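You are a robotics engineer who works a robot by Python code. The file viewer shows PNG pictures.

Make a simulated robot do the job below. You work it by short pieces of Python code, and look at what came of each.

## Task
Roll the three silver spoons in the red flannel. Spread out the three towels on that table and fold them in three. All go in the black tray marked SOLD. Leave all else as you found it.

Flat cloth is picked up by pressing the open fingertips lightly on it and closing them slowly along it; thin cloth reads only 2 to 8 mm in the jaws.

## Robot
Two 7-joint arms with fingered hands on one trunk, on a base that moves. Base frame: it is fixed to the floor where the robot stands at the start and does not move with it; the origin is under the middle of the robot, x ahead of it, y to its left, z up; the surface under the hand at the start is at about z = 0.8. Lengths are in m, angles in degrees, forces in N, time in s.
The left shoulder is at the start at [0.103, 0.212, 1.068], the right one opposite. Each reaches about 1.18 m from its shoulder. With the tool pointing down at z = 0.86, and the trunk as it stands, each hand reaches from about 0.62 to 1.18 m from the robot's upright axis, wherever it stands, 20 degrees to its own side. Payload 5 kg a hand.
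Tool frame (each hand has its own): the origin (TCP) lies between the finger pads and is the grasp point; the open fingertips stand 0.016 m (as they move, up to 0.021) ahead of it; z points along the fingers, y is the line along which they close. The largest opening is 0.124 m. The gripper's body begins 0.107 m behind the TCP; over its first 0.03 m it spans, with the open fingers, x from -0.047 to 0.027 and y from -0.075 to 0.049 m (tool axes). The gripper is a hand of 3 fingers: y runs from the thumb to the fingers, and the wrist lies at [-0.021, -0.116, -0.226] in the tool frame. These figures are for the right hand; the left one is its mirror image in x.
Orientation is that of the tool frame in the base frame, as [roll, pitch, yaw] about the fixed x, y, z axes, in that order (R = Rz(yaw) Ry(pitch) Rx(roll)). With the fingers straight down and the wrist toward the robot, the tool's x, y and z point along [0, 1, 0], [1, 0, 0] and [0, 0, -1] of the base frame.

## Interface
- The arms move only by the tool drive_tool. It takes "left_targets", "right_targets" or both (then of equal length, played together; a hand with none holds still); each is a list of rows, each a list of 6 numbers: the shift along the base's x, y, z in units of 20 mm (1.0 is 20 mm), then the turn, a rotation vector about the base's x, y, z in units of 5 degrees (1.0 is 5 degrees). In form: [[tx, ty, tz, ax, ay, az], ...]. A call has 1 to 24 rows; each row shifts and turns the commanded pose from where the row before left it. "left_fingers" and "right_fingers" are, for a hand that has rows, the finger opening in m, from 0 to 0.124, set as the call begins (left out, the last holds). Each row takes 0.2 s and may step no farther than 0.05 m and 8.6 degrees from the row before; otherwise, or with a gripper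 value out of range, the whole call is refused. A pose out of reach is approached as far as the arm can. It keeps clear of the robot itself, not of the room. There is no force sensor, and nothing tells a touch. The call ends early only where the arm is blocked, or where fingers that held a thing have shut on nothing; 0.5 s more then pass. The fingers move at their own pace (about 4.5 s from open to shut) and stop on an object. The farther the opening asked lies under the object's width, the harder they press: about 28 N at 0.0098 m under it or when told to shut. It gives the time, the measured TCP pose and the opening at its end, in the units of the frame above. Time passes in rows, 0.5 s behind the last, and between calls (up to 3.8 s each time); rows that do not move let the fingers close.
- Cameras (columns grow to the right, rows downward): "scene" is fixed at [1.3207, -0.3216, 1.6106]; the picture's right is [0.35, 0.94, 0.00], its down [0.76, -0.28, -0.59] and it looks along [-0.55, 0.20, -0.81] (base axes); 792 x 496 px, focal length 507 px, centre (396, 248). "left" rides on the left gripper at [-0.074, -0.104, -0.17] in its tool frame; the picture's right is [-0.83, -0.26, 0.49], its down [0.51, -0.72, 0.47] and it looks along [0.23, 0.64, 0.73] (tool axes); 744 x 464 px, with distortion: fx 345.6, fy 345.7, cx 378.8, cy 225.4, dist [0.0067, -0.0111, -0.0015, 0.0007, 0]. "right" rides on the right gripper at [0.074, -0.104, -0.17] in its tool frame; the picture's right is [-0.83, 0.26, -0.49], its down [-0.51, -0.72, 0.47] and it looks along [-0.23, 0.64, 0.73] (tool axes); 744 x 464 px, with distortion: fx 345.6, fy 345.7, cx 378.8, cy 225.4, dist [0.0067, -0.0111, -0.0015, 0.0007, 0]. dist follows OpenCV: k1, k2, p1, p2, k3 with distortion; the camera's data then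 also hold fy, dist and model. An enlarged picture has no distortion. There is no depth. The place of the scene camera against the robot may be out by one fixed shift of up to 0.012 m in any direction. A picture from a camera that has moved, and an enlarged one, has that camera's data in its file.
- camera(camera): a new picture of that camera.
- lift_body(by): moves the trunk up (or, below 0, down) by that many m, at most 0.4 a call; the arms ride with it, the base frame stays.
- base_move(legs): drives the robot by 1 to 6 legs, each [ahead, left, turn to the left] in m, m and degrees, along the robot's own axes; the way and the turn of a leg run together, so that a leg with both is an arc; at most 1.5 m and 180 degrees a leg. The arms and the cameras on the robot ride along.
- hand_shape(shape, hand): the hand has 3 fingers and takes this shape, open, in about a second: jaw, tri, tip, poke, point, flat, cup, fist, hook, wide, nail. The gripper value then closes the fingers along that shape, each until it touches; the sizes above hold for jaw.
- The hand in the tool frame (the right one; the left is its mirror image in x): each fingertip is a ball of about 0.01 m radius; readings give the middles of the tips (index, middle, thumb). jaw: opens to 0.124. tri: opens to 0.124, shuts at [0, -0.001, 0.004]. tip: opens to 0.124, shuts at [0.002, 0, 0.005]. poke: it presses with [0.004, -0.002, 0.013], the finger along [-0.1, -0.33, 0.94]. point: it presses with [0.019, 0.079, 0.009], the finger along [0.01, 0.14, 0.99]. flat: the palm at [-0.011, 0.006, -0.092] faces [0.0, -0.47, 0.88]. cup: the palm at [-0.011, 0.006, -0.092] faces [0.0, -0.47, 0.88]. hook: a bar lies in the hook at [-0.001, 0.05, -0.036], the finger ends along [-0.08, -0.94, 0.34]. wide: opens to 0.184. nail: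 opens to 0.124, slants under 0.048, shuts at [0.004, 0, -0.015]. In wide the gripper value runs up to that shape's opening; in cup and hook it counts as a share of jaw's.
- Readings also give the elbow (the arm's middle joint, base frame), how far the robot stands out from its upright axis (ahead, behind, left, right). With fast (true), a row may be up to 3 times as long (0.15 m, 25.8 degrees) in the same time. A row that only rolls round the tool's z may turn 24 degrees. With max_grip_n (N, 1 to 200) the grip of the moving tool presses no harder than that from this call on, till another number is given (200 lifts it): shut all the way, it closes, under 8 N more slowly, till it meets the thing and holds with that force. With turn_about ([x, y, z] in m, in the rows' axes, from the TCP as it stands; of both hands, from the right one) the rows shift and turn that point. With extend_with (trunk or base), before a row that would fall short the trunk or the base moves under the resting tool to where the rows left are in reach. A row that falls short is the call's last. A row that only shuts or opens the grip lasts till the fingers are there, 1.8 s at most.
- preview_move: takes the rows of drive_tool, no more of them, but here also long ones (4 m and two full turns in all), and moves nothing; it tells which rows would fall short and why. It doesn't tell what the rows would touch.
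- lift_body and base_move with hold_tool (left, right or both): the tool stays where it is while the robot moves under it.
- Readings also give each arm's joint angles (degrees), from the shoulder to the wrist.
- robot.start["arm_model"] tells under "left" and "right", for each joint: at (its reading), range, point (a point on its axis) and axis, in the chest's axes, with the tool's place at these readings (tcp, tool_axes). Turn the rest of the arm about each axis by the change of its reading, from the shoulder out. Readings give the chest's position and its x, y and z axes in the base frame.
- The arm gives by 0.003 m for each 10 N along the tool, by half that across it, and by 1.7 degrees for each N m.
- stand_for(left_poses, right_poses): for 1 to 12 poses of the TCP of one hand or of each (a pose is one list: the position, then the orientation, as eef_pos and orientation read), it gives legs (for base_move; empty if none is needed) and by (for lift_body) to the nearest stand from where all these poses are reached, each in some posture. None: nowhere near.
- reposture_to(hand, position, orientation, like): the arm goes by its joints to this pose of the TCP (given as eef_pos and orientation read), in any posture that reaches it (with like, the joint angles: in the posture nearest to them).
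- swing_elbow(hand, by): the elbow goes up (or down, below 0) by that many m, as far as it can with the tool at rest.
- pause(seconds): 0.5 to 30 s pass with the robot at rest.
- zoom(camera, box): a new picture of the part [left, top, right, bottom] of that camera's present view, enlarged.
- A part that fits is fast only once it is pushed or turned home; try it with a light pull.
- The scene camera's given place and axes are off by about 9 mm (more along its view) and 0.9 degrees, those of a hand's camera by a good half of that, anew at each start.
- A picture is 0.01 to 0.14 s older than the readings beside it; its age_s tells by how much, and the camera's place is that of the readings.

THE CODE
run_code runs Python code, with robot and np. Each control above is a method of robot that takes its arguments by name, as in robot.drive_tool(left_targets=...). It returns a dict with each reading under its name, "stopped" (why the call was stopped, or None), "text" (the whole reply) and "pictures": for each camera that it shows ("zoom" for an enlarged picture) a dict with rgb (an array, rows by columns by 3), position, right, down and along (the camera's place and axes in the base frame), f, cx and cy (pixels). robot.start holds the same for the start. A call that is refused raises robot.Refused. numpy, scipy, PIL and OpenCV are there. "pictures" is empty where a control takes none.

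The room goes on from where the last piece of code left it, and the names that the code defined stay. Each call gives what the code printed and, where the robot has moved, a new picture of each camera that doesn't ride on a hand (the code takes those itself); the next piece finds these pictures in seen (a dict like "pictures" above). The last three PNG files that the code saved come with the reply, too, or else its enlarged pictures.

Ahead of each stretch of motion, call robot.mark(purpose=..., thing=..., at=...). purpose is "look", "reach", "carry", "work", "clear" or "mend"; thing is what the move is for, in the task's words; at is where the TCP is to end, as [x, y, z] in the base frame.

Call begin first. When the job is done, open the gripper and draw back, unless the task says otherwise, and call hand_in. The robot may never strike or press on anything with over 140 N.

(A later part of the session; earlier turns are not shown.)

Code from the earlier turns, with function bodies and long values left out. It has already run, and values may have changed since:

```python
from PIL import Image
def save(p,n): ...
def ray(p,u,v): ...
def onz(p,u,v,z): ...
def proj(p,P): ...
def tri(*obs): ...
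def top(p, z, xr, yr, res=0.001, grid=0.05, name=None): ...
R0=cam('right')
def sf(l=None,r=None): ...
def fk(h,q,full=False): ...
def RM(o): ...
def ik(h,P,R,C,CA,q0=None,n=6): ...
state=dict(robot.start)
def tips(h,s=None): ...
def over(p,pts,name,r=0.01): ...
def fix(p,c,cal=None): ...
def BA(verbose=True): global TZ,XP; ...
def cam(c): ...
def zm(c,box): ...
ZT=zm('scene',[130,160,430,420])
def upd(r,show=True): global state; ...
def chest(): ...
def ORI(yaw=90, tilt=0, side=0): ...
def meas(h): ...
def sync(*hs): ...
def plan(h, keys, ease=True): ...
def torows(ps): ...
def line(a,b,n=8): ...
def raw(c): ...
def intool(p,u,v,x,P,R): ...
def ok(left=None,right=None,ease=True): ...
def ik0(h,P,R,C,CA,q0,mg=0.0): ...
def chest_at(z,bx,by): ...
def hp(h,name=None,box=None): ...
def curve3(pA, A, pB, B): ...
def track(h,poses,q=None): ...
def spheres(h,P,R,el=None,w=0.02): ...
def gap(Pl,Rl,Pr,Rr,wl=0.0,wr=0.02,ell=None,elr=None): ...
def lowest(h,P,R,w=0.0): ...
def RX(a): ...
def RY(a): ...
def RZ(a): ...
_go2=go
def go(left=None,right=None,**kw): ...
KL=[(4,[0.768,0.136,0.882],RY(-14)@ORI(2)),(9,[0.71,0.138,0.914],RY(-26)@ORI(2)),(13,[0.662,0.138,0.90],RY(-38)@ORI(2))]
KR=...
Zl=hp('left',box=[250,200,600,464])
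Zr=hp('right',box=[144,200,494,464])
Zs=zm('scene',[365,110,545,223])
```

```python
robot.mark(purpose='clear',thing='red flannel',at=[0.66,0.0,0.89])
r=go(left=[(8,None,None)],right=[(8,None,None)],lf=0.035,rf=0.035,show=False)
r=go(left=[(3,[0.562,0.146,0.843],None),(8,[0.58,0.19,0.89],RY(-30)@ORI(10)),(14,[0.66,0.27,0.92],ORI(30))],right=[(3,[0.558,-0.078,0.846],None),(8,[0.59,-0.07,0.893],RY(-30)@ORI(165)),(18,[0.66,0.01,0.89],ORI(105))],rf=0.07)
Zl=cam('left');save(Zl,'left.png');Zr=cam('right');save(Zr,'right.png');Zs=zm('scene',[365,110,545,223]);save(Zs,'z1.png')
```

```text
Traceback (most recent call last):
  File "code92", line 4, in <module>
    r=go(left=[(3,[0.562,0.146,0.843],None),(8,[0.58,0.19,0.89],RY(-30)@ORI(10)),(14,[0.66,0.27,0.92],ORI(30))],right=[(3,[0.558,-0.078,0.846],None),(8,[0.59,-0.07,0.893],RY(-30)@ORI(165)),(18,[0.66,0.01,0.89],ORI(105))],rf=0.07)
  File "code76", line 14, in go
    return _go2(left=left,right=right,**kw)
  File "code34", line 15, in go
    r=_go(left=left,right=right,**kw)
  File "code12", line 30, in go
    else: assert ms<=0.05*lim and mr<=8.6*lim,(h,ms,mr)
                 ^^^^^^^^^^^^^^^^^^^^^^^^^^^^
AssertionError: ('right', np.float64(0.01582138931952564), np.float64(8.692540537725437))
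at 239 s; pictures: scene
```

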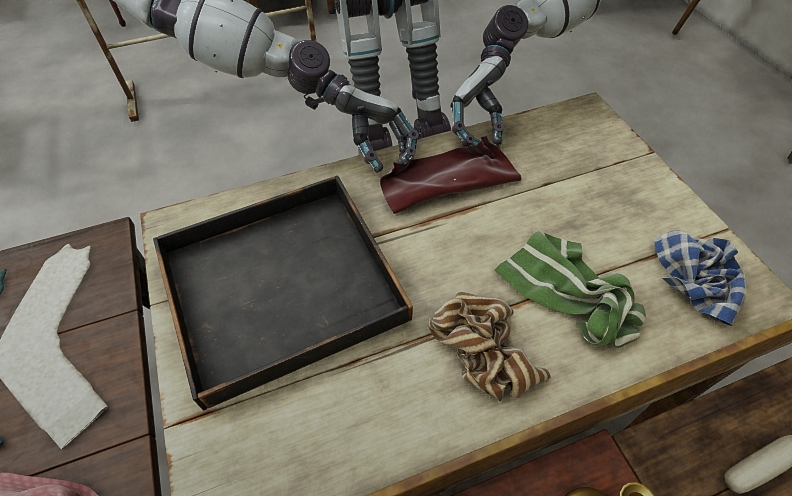

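```python
def go(left=None,right=None,**kw):
    lim=3 if kw.get('fast') else 1; L0_,R0_=left,right; f=1.0
    for it in range(40):
        worst=0
        for h,k in (('left',left),('right',right)):
            if k:
                a=np.array(torows(plan(h,k,kw.get('ease',True))))
                worst=max(worst,np.linalg.norm(a[:,:3],axis=1).max()*0.02/0.0495/lim,np.linalg.norm(a[:,3:],axis=1).max()*5/8.5/lim)
        if worst<=1: break
        f*=1.04
        left=L0_ and [(int(round(n*f)),P,R) for n,P,R in L0_]; right=R0_ and [(int(round(n*f)),P,R) for n,P,R in R0_]
    return _go2(left=left,right=right,**kw)
r=go(left=[(3,[0.566,0.146,0.845],None),(8,[0.59,0.19,0.89],RY(-30)@ORI(8)),(16,[0.66,0.27,0.92],ORI(30))],right=[(3,[0.562,-0.078,0.848],None),(8,[0.59,-0.07,0.893],RY(-33)@ORI(165)),(20,[0.66,0.01,0.89],ORI(100))],rf=0.07)
Zl=cam('left');save(Zl,'left.png');Zr=cam('right');save(Zr,'right.png');Zs=zm('scene',[365,110,545,223]);save(Zs,'z1.png')
```

```text
t 243.0 stopped None
  left [0.6597, 0.2703, 0.9201] [179.8, -0.2, 30.2] w 0.033 q [77, 61, -83, 118, 72, -44, -3] el [0.36, 0.73, 1.23]
  right [0.66, 0.01, 0.8915] [179.9, -0.2, 100.0] w 0.0669 q [51, 47, -61, 126, 24, -77, 58] el [0.35, -0.42, 1.08]
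   err left [-0.3  0.3  0.1] [-0.1 -0.3  0.2] tips [[0.6654, 0.2419, 0.9152], [0.6873, 0.2558, 0.916], [0.6452, 0.2944, 0.9155]]
   err right [0.  0.  1.5] [ 0.2 -0.1 -0. ] tips [[0.7018, 0.0267, 0.8868], [0.7063, 0.0016, 0.8864], [0.6149, 0.0019, 0.8886]]
at 243 s; pictures: scene, left.png, right.png, z1.png
```

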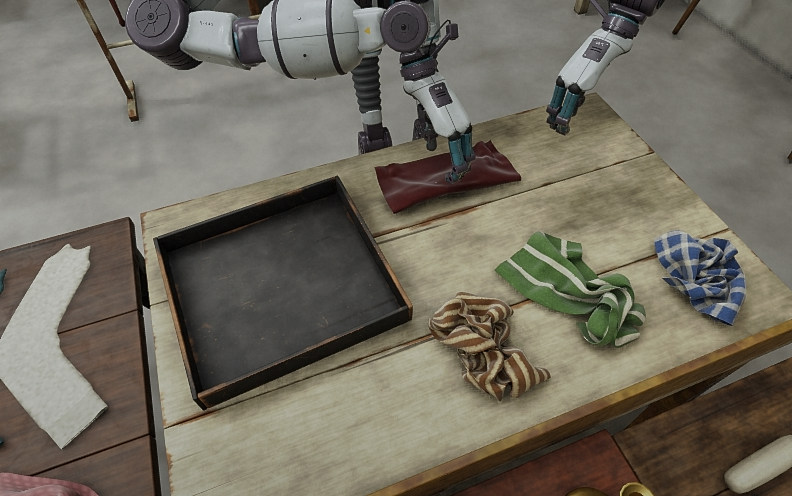

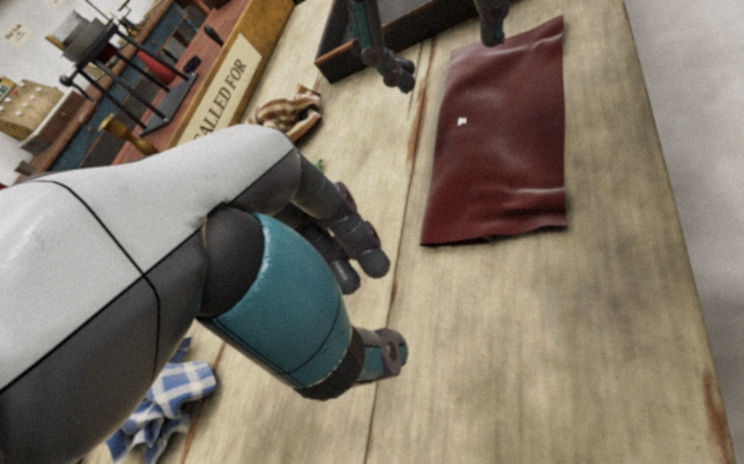

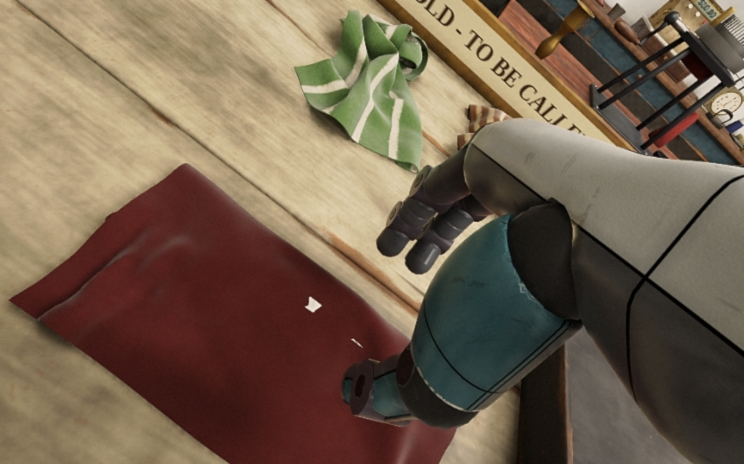

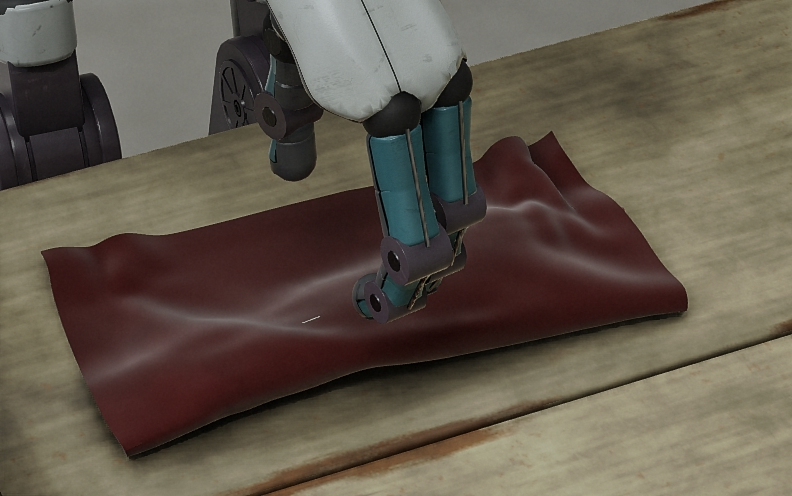

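```python
print(tri((Zl,462,121),(Zr,313,303)),tri((Zr,356,342),(Zs,311,320)))
for n,uv in (('tail L',(10,299)),('far L',(187,165))): print(n,onz(Zr,*uv,0.805).round(3))
print('tail R',onz(Zs,42,250,0.804).round(3),'far R',onz(Zs,130,457,0.804).round(3),'far mid',onz(Zs,370,370,0.806).round(3),'far L',onz(Zs,688,310,0.805).round(3))
top(Zs,0.82,(0.52,0.76),(-0.17,0.24),res=0.0005,grid=0.02,name='top.png');top(Zl,0.82,(0.52,0.76),(-0.17,0.24),res=0.0005,grid=0.02,name='top2.png');
```

```text
(array([0.6589, 0.0388, 0.8305]), [0.0015, 0.0015]) (array([ 0.6577, -0.0048,  0.8273]), [0.0012, 0.0012])
tail L [0.568 0.173 0.805]
far L [0.701 0.18  0.805]
tail R [ 0.547 -0.104  0.804] far R [ 0.688 -0.108  0.804] far mid [0.679 0.017 0.806] far L [0.695 0.178 0.805]
at 243 s; pictures: top.png, top2.png
```

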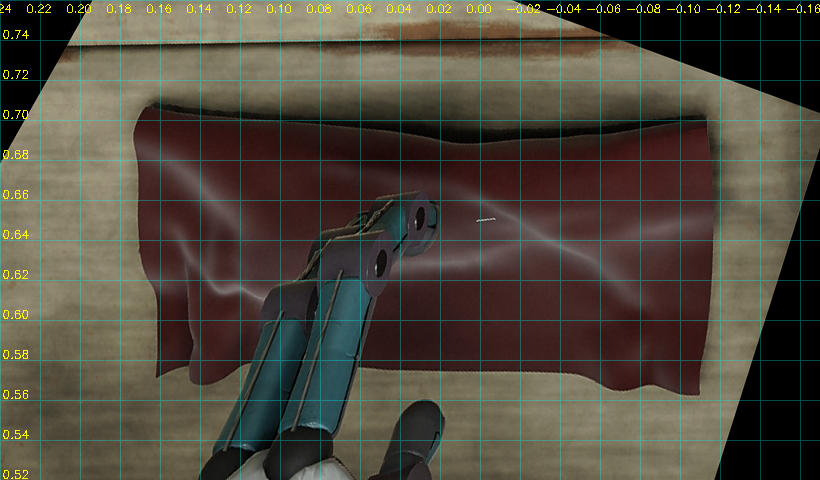

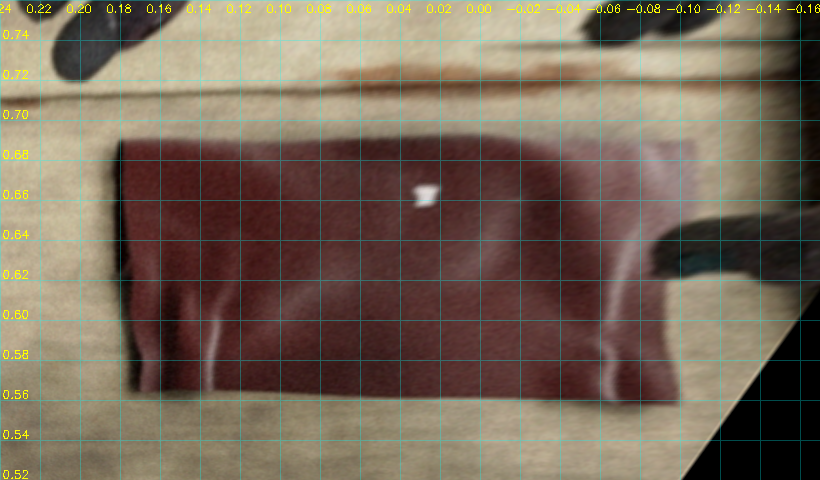

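```python
robot.mark(purpose='reach',thing='red flannel with the spoons',at=[0.664,0.032,0.821])
r=go(right=[(4,[0.664,0.03,0.852],ORI(91)),(9,[0.664,0.032,0.8215],None)])
r=go(right=[(14,None,None)],rf=0.0,max_grip_n=15)
print(state['right_fingertips']);save(zm('left',[380,0,640,280]),'left0.png')
robot.mark(purpose='carry',thing='red flannel with the spoons',at=[0.68,-0.37,0.83])
r=go(right=[(7,[0.655,0.032,0.865],None)])
print(state['right_fingertips'])
save(zm('left',[380,0,680,280]),'left.png');save(cam('right'),'right.png');save(zm('scene',[365,110,545,223]),'z1.png')
```

```text
t 245.1 stopped None
  left [0.6596, 0.2704, 0.9198] [179.9, -0.2, 30.2] w 0.033 q [77, 61, -83, 118, 72, -44, -3] el [0.36, 0.73, 1.23]
  right [0.6639, 0.0316, 0.8216] [-179.7, -0.2, 91.1] w 0.0669 q [47, 41, -63, 119, 14, -80, 66] el [0.34, -0.38, 1.03]
   err right [-0.1 -0.4  0.1] [0.2 0.3 0.1] tips [[0.7078, 0.0417, 0.8166], [0.7083, 0.0162, 0.8162], [0.6181, 0.0305, 0.819]]
t 250.9 stopped None
  left [0.6595, 0.2703, 0.92] [179.9, -0.2, 30.2] w 0.033 q [77, 61, -83, 118, 72, -44, -3] el [0.36, 0.73, 1.23]
  right [0.6638, 0.0314, 0.8225] [-179.8, -0.2, 91.1] w 0.0046 q [47, 41, -63, 119, 14, -80, 66] el [0.34, -0.38, 1.03]
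   err right [-0.2 -0.6  1. ] [0.2 0.2 0.1] tips [[0.675, 0.0405, 0.8172], [0.676, 0.0162, 0.8172], [0.6437, 0.0324, 0.8178]]
[[0.0089, 0.0114, 0.0053], [-0.0154, 0.0119, 0.0052], [0.0014, -0.0201, 0.0048]]
t 252.6 stopped None
  left [0.6597, 0.2704, 0.9199] [179.9, -0.2, 30.2] w 0.033 q [77, 61, -83, 118, 72, -44, -3] el [0.36, 0.73, 1.23]
  right [0.6551, 0.0318, 0.8663] [-179.9, -0.2, 91.1] w 0.0033 q [49, 42, -62, 124, 16, -84, 66] el [0.35, -0.39, 1.04]
   err right [ 0.1 -0.2  1.3] [0.2 0.1 0.1] tips [[0.6622, 0.0412, 0.8621], [0.6641, 0.017, 0.8615], [0.6423, 0.0325, 0.8631]]
[[0.0092, 0.0073, 0.0042], [-0.015, 0.0087, 0.0047], [0.0009, -0.0128, 0.0032]]
at 253 s; pictures: scene, left.png, right.png, z1.png
```

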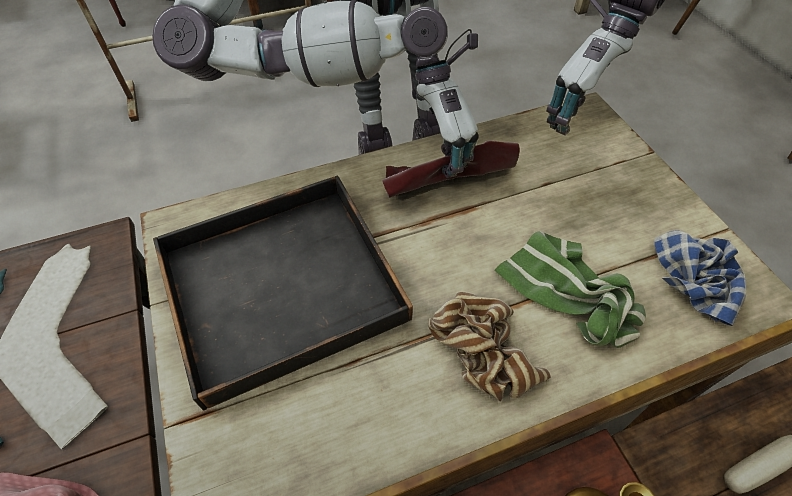

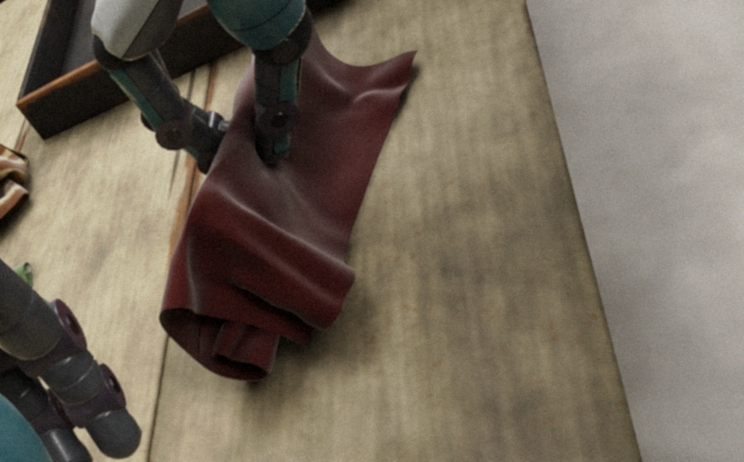

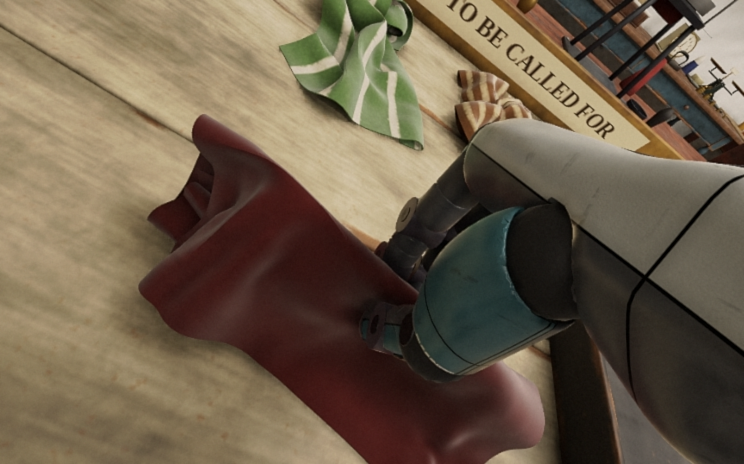

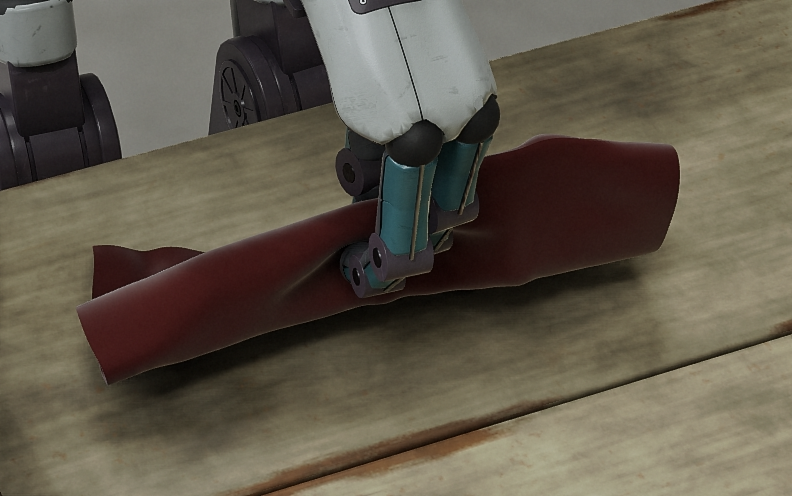

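```python
r=go(right=[(7,[0.655,0.02,0.915],None)])
print(state['right_fingertips'])
save(zm('left',[330,0,680,280]),'left.png');save(cam('right'),'right.png');save(zm('scene',[355,95,555,220]),'z1.png')
```

```text
t 254.8 stopped None
  left [0.6596, 0.2704, 0.9198] [179.9, -0.2, 30.2] w 0.033 q [77, 61, -83, 118, 72, -44, -3] el [0.36, 0.73, 1.23]
  right [0.6555, 0.0201, 0.9163] [-179.8, -0.2, 91.1] w 0.0031 q [51, 43, -58, 128, 21, -88, 65] el [0.36, -0.4, 1.06]
   err right [0.5 0.1 1.3] [0.2 0.2 0.1] tips [[0.6626, 0.0295, 0.9121], [0.6645, 0.0053, 0.9115], [0.6427, 0.0208, 0.9131]]
[[0.0092, 0.0073, 0.0042], [-0.015, 0.0087, 0.0047], [0.0009, -0.0128, 0.0032]]
at 255 s; pictures: scene, left.png, right.png, z1.png
```

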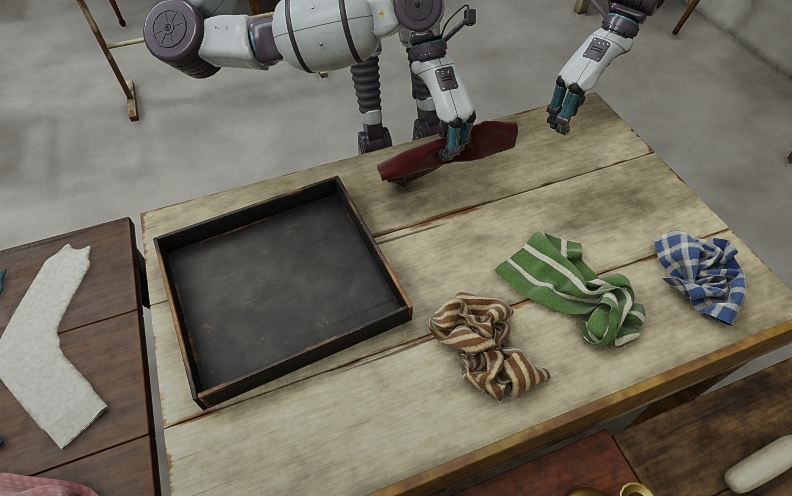

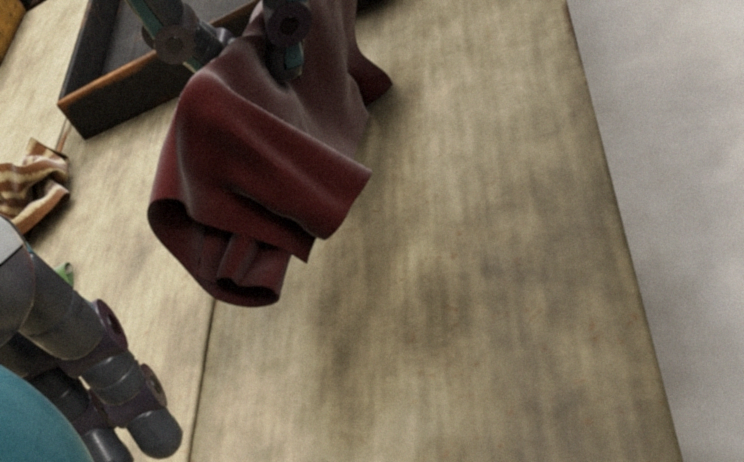

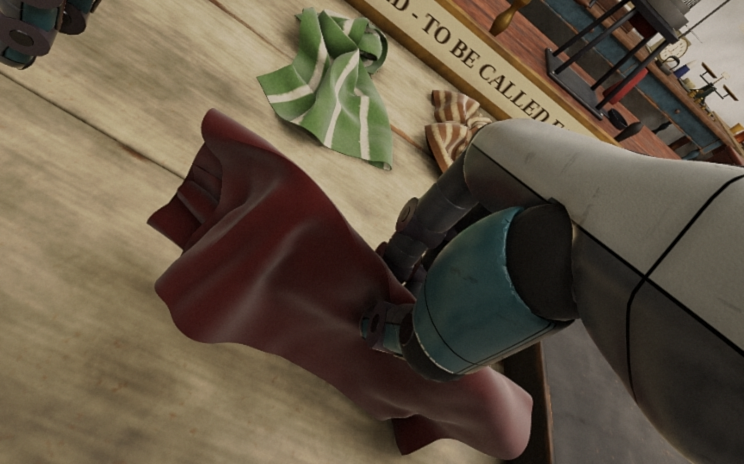

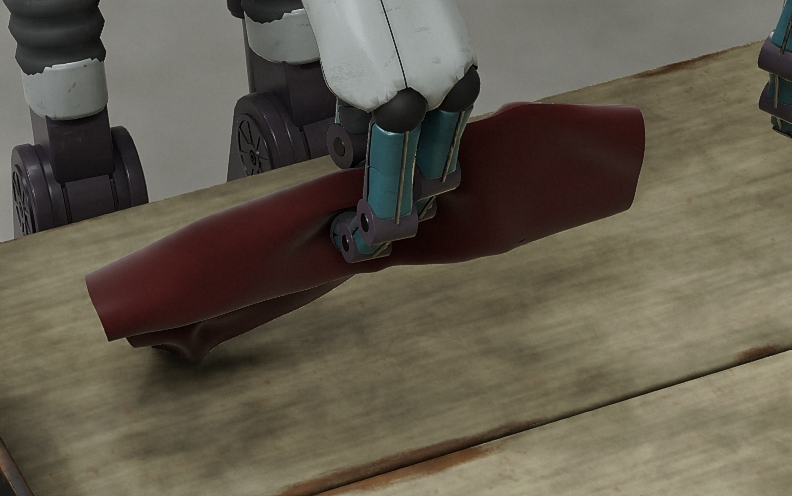

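```python
Zl=zm('left',[330,0,680,280]);Zr=cam('right');Zs=zm('scene',[355,95,555,220])
print('end top',tri((Zl,149,208),(Zr,207,110),(Zs,643,112)))
print('end bottom near',tri((Zl,279,299),(Zr,148,222)))
for a in [(371,172),(328,238),(307,260)]:
    print(a,curve3(Zl,[a],Zr,[(190,245),(155,285),(165,315),(188,342),(240,346),(300,367),(370,418)]))
print('right tail',tri((Zl,392,84),(Zr,403,455)),tri((Zs,200,361),(Zr,403,455)),tri((Zs,128,338),(Zr,403,455)))
print('right end top',tri((Zs,86,278),(Zr,532,405)),tri((Zs,86,278),(Zr,515,459)))
```

```text
end top (array([0.6732, 0.1506, 0.9505]), [0.0014, 0.0009, 0.0014])
end bottom near (array([0.642 , 0.1561, 0.8796]), [0.0015, 0.0015])
(371, 172) [([0.5957, 0.1031, 0.8949], 0.0001)]
(328, 238) [([0.6161, 0.1306, 0.8868], 0.0)]
(307, 260) [([0.6296, 0.1325, 0.8764], 0.0)]
right tail (array([ 0.6063, -0.0784,  0.8086]), [0.0002, 0.0002]) (array([ 0.6139, -0.0682,  0.8064]), [0.0129, 0.0129]) (array([ 0.6026, -0.0866,  0.8061]), [0.0071, 0.0071])
right end top (array([ 0.6469, -0.121 ,  0.9026]), [0.0078, 0.0078]) (array([ 0.6191, -0.1194,  0.8823]), [0.0, 0.0])
at 255 s; pictures: 462_zoom.png, 464_zoom.png
```

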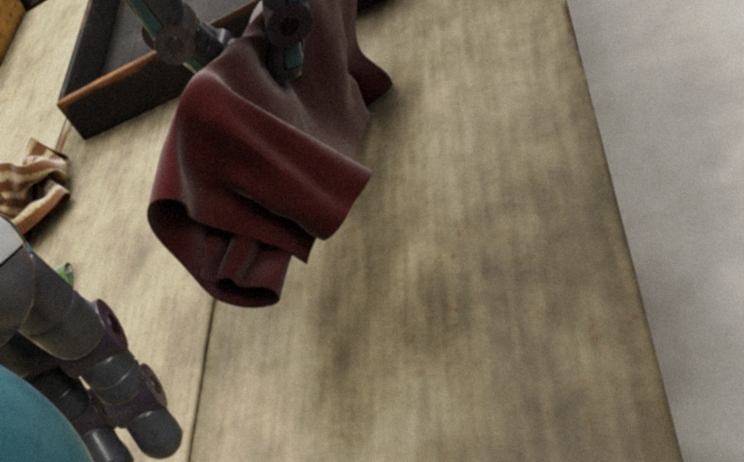

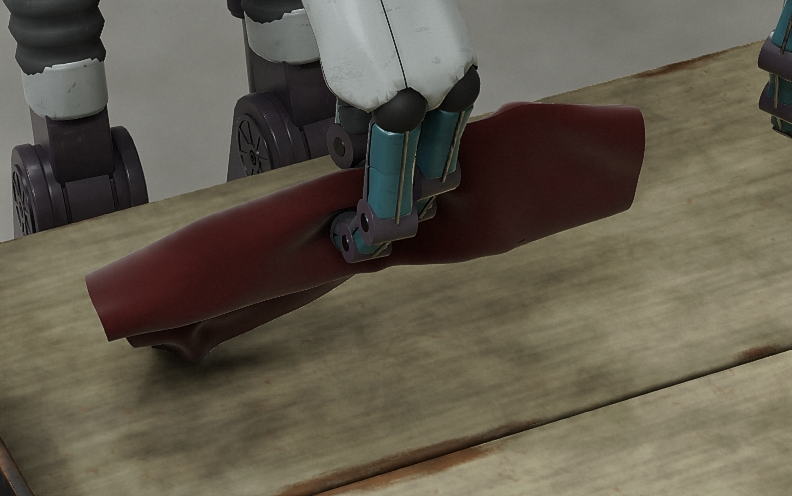

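```python
Rb=RZ(5.7)@RX(-10)@ORI(91,-35)
r=go(right=[(10,[0.735,-0.03,0.96],RX(-10)@ORI(91,-30))])
print(state['right_fingertips'])
Zl=cam('left');save(Zl,'left.png');Zr=cam('right');save(Zr,'right.png');Zs=zm('scene',[330,100,560,245]);save(Zs,'z1.png')
```

```text
t 257.6 stopped None
  left [0.6597, 0.2705, 0.9198] [179.9, -0.2, 30.2] w 0.033 q [77, 61, -83, 118, 72, -44, -3] el [0.36, 0.73, 1.23]
  right [0.7353, -0.0308, 0.96] [150.2, 9.8, 90.9] w 0.0029 q [50, 49, -64, 128, -12, -76, 67] el [0.34, -0.43, 1.08]
   err right [ 0.3 -0.8  0. ] [ 0.2  0.  -0.1] tips [[0.7436, -0.0216, 0.9584], [0.7449, -0.0464, 0.9641], [0.7269, -0.0317, 0.951]]
[[0.0092, 0.0073, 0.0042], [-0.0162, 0.0088, 0.0035], [0.0008, -0.0118, 0.0036]]
at 258 s; pictures: scene, left.png, right.png, z1.png
```

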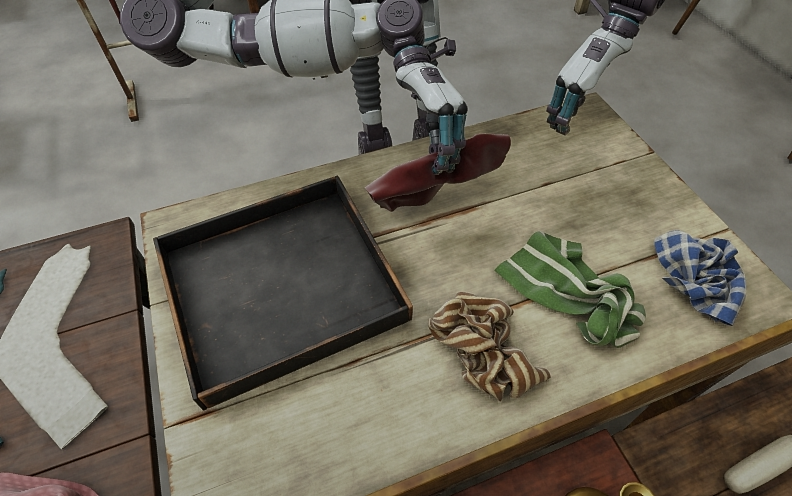

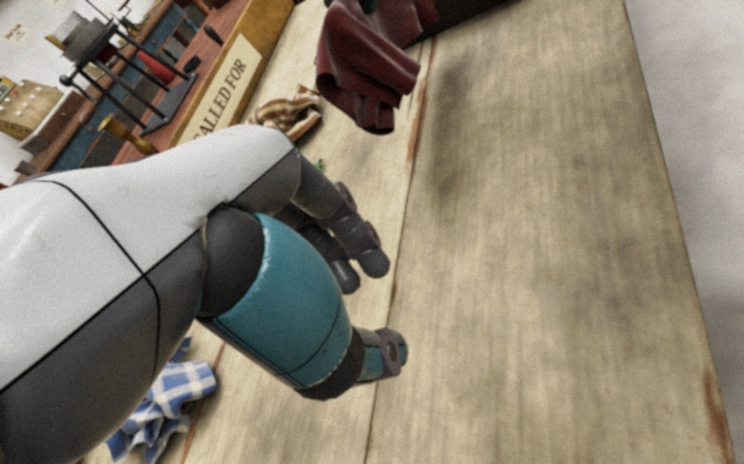

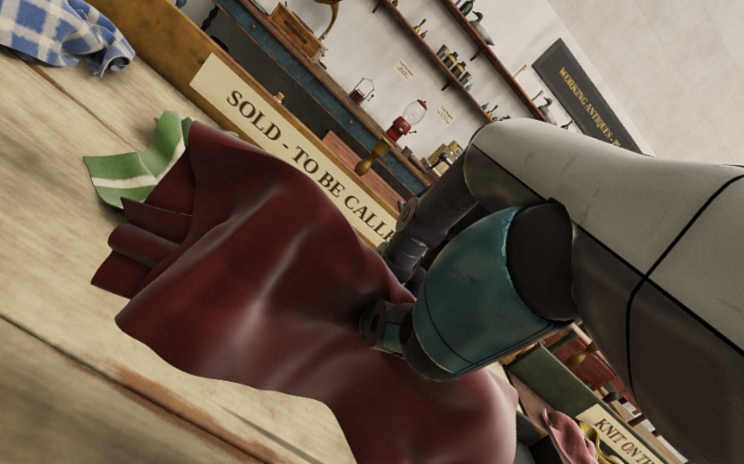

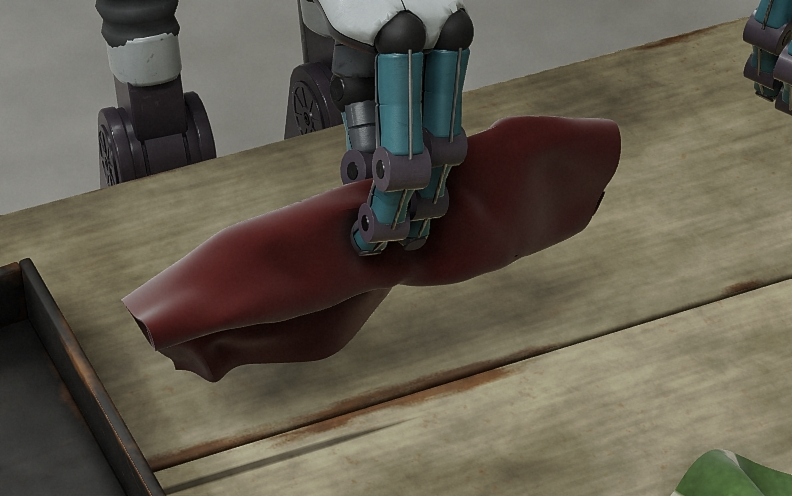

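```python
Zl=zm('left',[290,0,470,150]);save(Zl,'left.png');Zr=zm('right',[60,90,420,440]);save(Zr,'right.png')
```

```text
at 258 s; pictures: left.png, right.png
```

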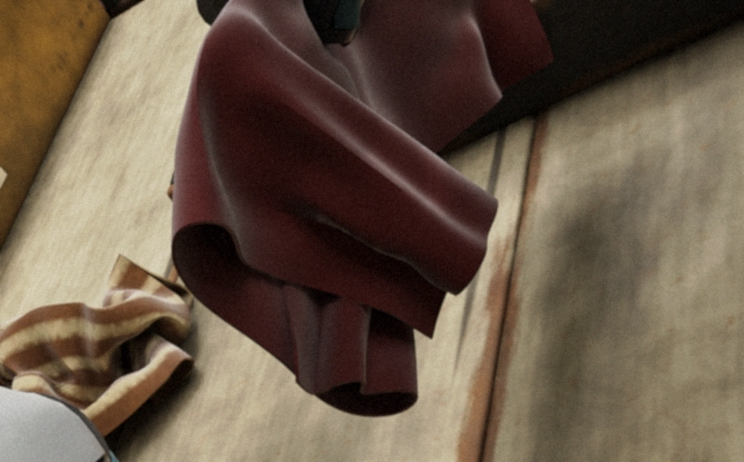

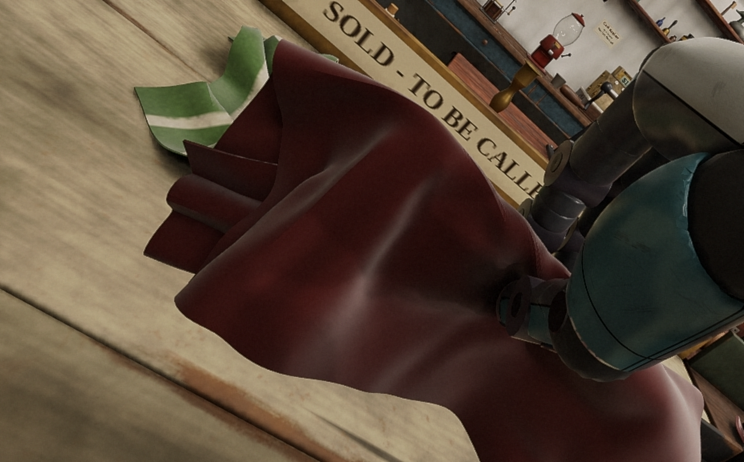

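```python
print('top',tri((Zl,185,228),(Zr,282,41)))
print('inner corner',tri((Zl,295,382),(Zr,184,141)))
print('near fold',tri((Zl,417,397),(Zr,143,253)))
print('tail ridge',tri((Zl,458,293),(Zr,175,300)),curve3(Zl,[(497,203),(433,337)],Zr,[(200,270),(175,300),(210,328),(265,371),(370,394),(450,405)]))
print('right tail',tri((Zl,552,61),(Zs,176,368)),tri((Zl,500,95),(Zs,214,381)),tri((Zl,500,95),(Zs,325,358)))
```

```text
top (array([0.7209, 0.1028, 0.9739]), [0.0021, 0.0021])
inner corner (array([0.7195, 0.1084, 0.9213]), [0.0012, 0.0012])
near fold (array([0.6992, 0.092 , 0.8898]), [0.0012, 0.0012])
tail ridge (array([0.6795, 0.0716, 0.9052]), [0.0003, 0.0003]) [([0.6716, 0.0391, 0.9082], 0.0005), ([0.6937, 0.0735, 0.8942], 0.0)]
right tail (array([ 0.6996, -0.1391,  0.8488]), [0.0006, 0.0006]) (array([ 0.7197, -0.1229,  0.8527]), [0.0011, 0.0011]) (array([ 0.7169, -0.0706,  0.8676]), [0.0178, 0.0178])
at 258 s; pictures: none, as the robot has not moved
```

```python
R0f=fix(R0,'right');ZTf=zm('scene',[130,160,430,420]) 
print('floor',tri((ZT,478,312),(R0f,293,160)),tri((ZT,331,273),(R0f,339,229)))
TC=np.array([0.776,-0.359]);TU=np.array([np.cos(np.radians(5.7)),np.sin(np.radians(5.7))]);TV=np.array([-TU[1],TU[0]])
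def T(u,v,z): p=TC+u*TU+v*TV; return np.array([p[0],p[1],z])
print(T(0.07,0,0.96),T(-0.085,0,0.84))
Rb=RZ(5.7)@RX(-8)@ORI(90,-32)
r=go(right=[(9,T(0.055,0.10,0.985),Rb),(14,T(0.075,0.003,0.965),None),(18,T(0.065,0.003,0.92),None),(24,T(0.02,0.003,0.88),RZ(5.7)@RX(-5)@ORI(90,-32))])
print(state['right_fingertips'])
Zr=cam('right');save(Zr,'right.png');Zs=zm('scene',[150,170,410,333]);save(Zs,'z1.png')
```

```text
floor (array([ 0.8837, -0.3097,  0.8128]), [0.0014, 0.0014]) (array([ 0.8101, -0.4154,  0.83  ]), [0.0094, 0.0094])
[ 0.84565389 -0.35204762  0.96      ] [ 0.69142028 -0.36744218  0.84      ]
t 263.3 stopped None
  left [0.6596, 0.2704, 0.9198] [179.9, -0.2, 30.2] w 0.033 q [77, 61, -83, 118, 72, -44, -3] el [0.36, 0.73, 1.23]
  right [0.7954, -0.3537, 0.8808] [148.3, 5.1, 95.9] w 0.0029 q [32, 72, -45, 102, -20, -21, 88] el [0.2, -0.54, 1.18]
   err right [-0.2  0.3  0.8] [-0.1  0.3  0.2] tips [[0.8028, -0.3437, 0.8802], [0.8063, -0.3686, 0.8839], [0.7873, -0.3546, 0.8715]]
[[0.0092, 0.0073, 0.0042], [-0.0162, 0.0088, 0.0035], [0.0008, -0.0118, 0.0036]]
at 263 s; pictures: scene, right.png, z1.png
```

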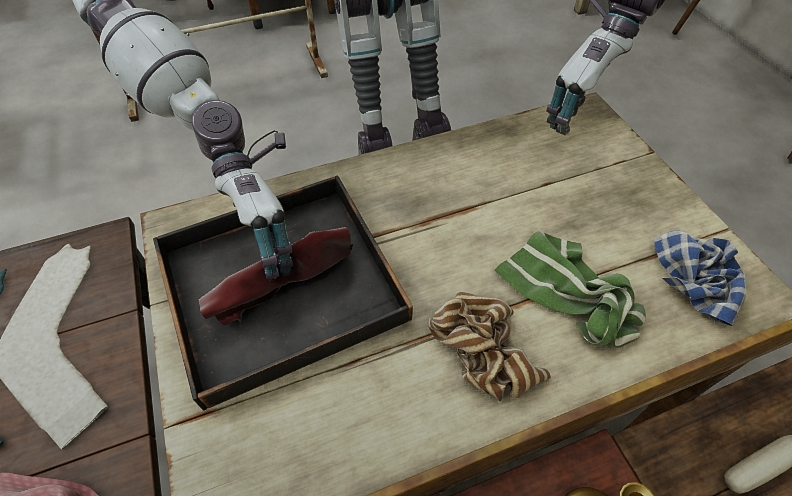

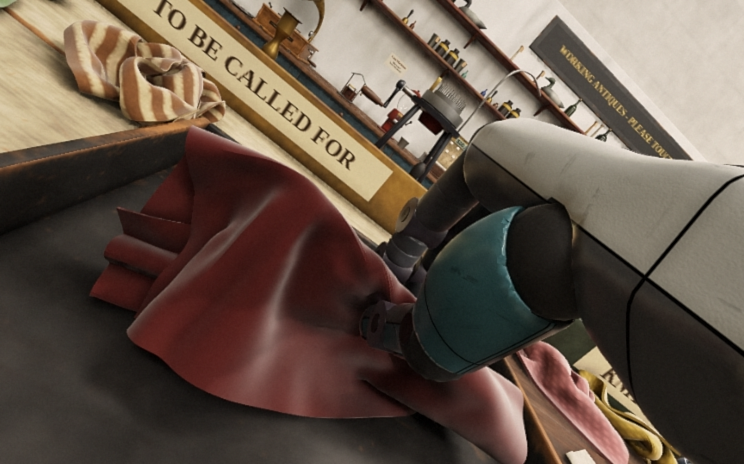

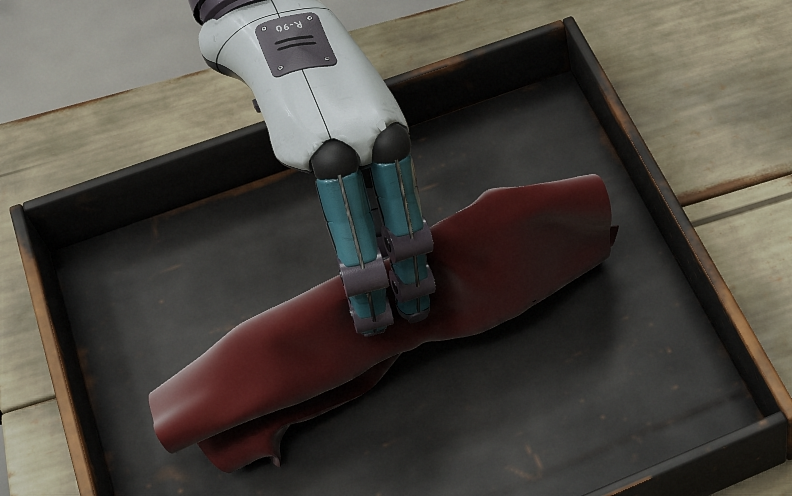

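```python
r=go(right=[(3,T(0.005,0.003,0.866),RZ(5.7)@RX(-5)@ORI(90,-38)),(9,T(-0.04,0.003,0.858),RZ(5.7)@RX(-3)@ORI(90,-36))])
print(state['right_fingertips'])
Zr=cam('right');save(Zr,'right.png');Zs=zm('scene',[150,170,410,333]);save(Zs,'z1.png')
```

```text
t 265.7 stopped None
  left [0.6596, 0.2704, 0.9198] [179.9, -0.2, 30.2] w 0.033 q [77, 61, -83, 118, 72, -44, -3] el [0.36, 0.73, 1.23]
  right [0.7364, -0.36, 0.859] [144.3, 3.1, 95.8] w 0.0026 q [9, 71, -26, 106, -44, -20, 108] el [0.14, -0.54, 1.17]
   err right [ 0.5 -0.   1. ] [-0.1  0.3  0.1] tips [[0.7438, -0.35, 0.8594], [0.7471, -0.3743, 0.8605], [0.7289, -0.3605, 0.8492]]
[[0.0092, 0.0073, 0.0042], [-0.0154, 0.0079, 0.0048], [0.0008, -0.0118, 0.0036]]
at 266 s; pictures: scene, right.png, z1.png
```

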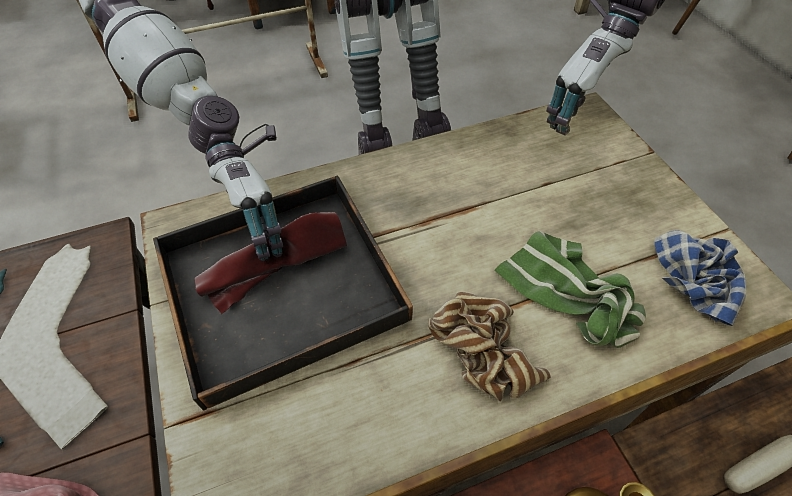

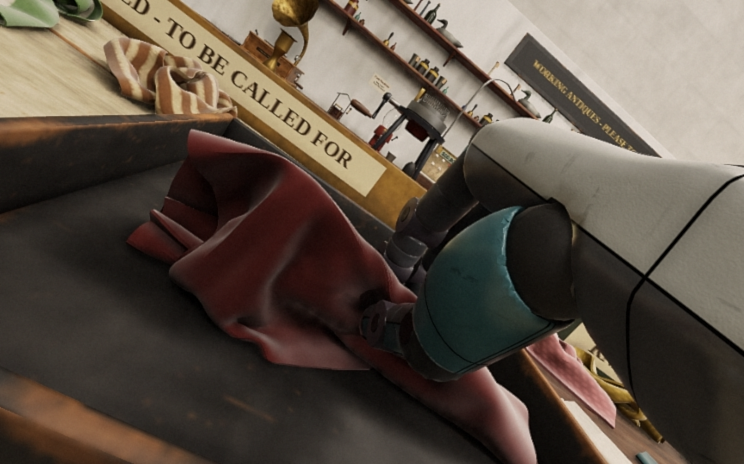

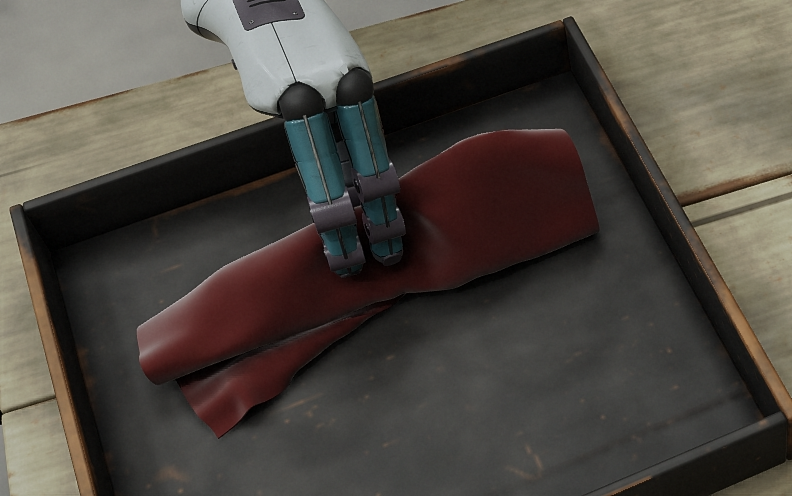

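```python
r=go(right=[(5,T(-0.068,0.003,0.85),RZ(5.7)@ORI(90,-27)),(9,T(-0.082,0.003,0.838),RZ(5.7)@ORI(90,-15))])
print(state['right_fingertips'])
Zr=cam('right');save(Zr,'right.png');Zs=zm('scene',[150,170,410,333]);save(Zs,'z1.png')
```

```text
t 268.0 stopped None
  left [0.6595, 0.2703, 0.9197] [179.9, -0.2, 30.1] w 0.033 q [77, 61, -83, 118, 72, -44, -3] el [0.36, 0.73, 1.23]
  right [0.6936, -0.3642, 0.8392] [165.1, -0.3, 95.6] w 0.0026 q [33, 81, -53, 108, 10, -22, 73] el [0.18, -0.56, 1.25]
   err right [-0.5 -0.   1.2] [ 0.3  0.1 -0.1] tips [[0.7008, -0.3542, 0.8371], [0.7039, -0.3786, 0.8365], [0.6838, -0.3642, 0.8334]]
[[0.0092, 0.0073, 0.0042], [-0.0154, 0.0079, 0.0048], [0.0009, -0.0109, 0.0031]]
at 268 s; pictures: scene, right.png, z1.png
```

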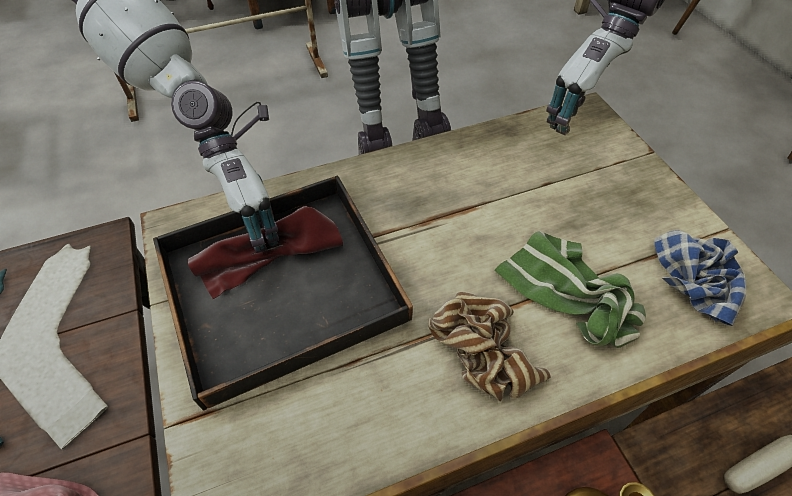

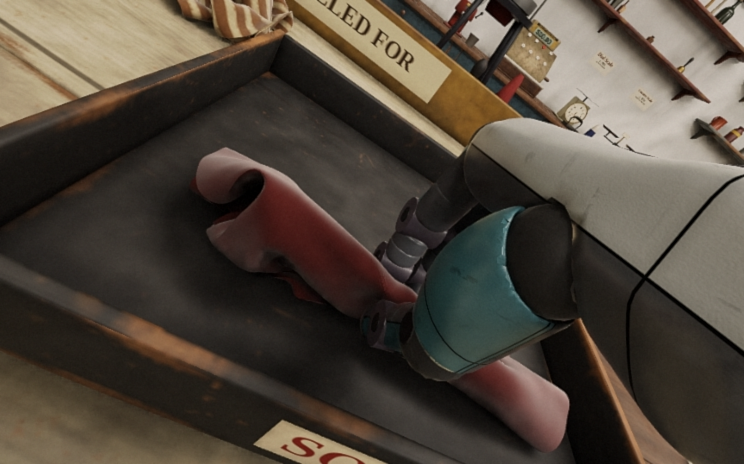

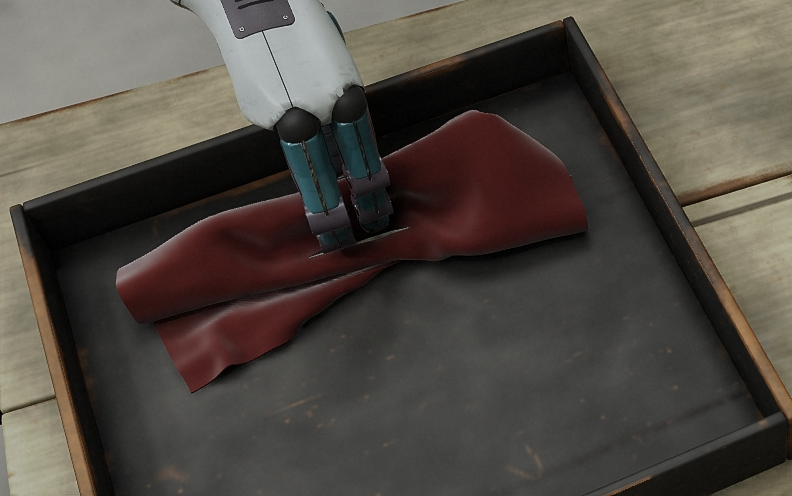

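```python
robot.mark(purpose='clear',thing='red flannel with the spoons',at=[0.70,-0.22,0.93])
r=go(right=[(2,T(-0.081,0.003,0.839),RZ(5.7)@ORI(90,-10)),(8,None,None)],rf=0.028,show=False);print(state['right_grip_width'])
r=go(right=[(4,T(-0.081,0.003,0.885),None),(12,[0.70,-0.19,0.945],ORI(70,0))])
Zr=cam('right');save(Zr,'right.png');Zs=zm('scene',[170,180,370,305]);save(Zs,'z1.png')
```

```text
0.0249
t 273.3 stopped None
  left [0.6593, 0.2703, 0.9194] [179.9, -0.2, 30.1] w 0.033 q [77, 61, -83, 118, 72, -44, -3] el [0.36, 0.73, 1.23]
  right [0.6997, -0.1904, 0.946] [-179.8, -0.2, 70.1] w 0.0279 q [55, 63, -56, 124, 31, -82, 76] el [0.3, -0.51, 1.17]
   err right [-0.3 -0.4  1. ] [0.3 0.1 0.1] tips [[0.7249, -0.1909, 0.9417], [0.717, -0.214, 0.9407], [0.6773, -0.1824, 0.9429]]
at 273 s; pictures: scene, right.png, z1.png
```

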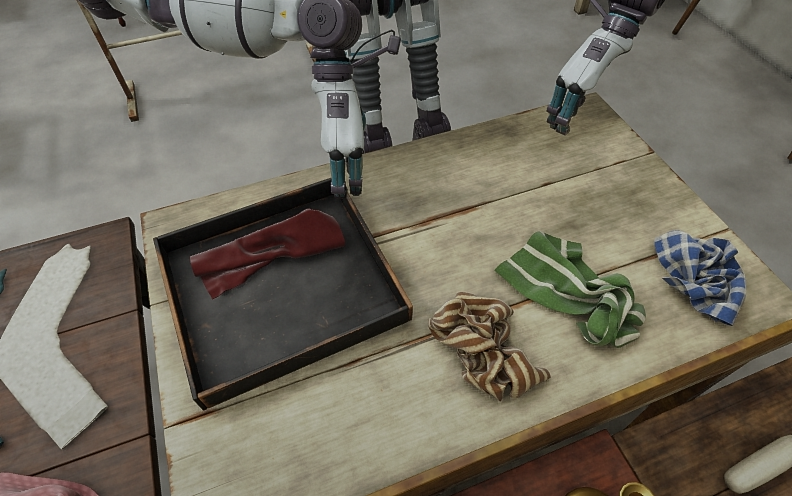

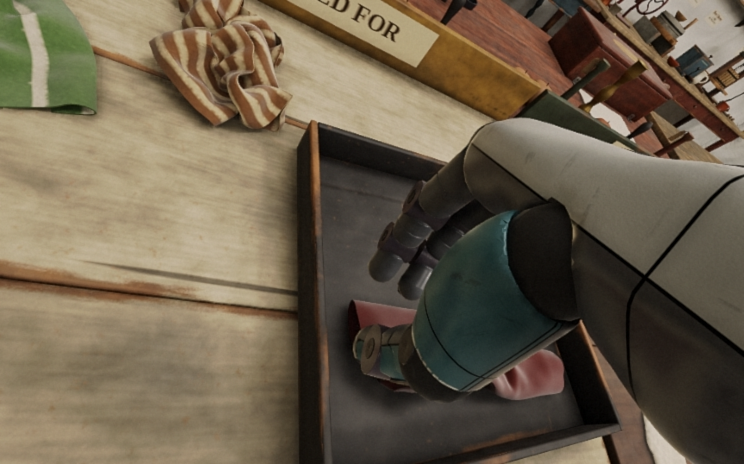

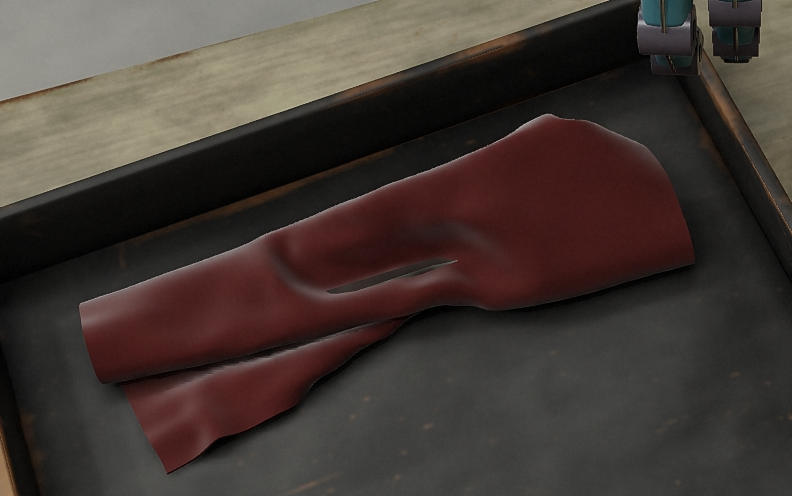

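```python
Zs=zm('scene',[180,195,360,308]);top(Zs,0.828,(0.60,0.84),(-0.55,-0.17),res=0.0004,grid=0.02,name='top.png');
z=zm('scene',[230,200,362,283]);im=np.asarray(z['rgb']).astype(float);Image.fromarray(np.clip((im/255)**0.6*255*1.2,0,255).astype('uint8')).save('z1.png')
```

```text
at 273 s; pictures: top.png, z1.png
```

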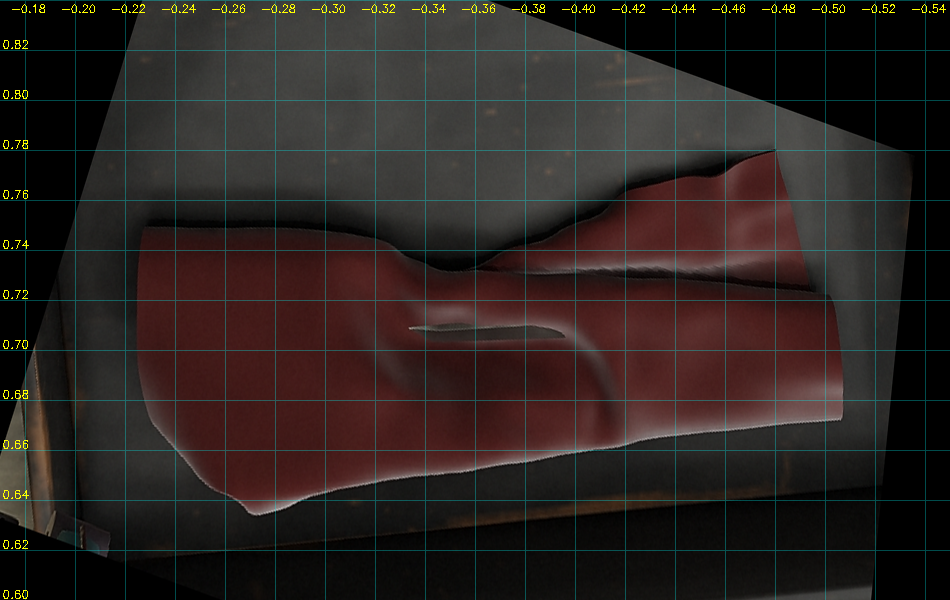

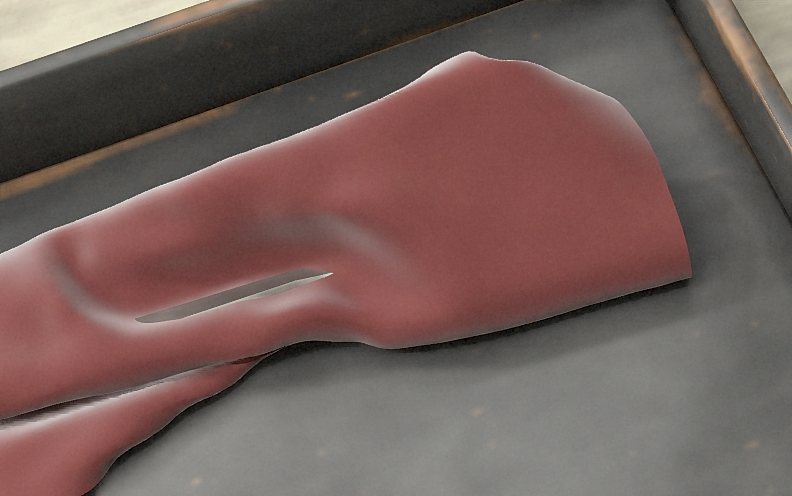

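```python
z=zm('right',[330,280,600,420]);im=np.asarray(z['rgb']).astype(float);Image.fromarray(np.clip((im/255)**0.7*255*1.1,0,255).astype('uint8')).save('right.png')
z=zm('left',[330,0,560,100]);save(z,'left.png')
```

```text
at 273 s; pictures: right.png, left.png
```

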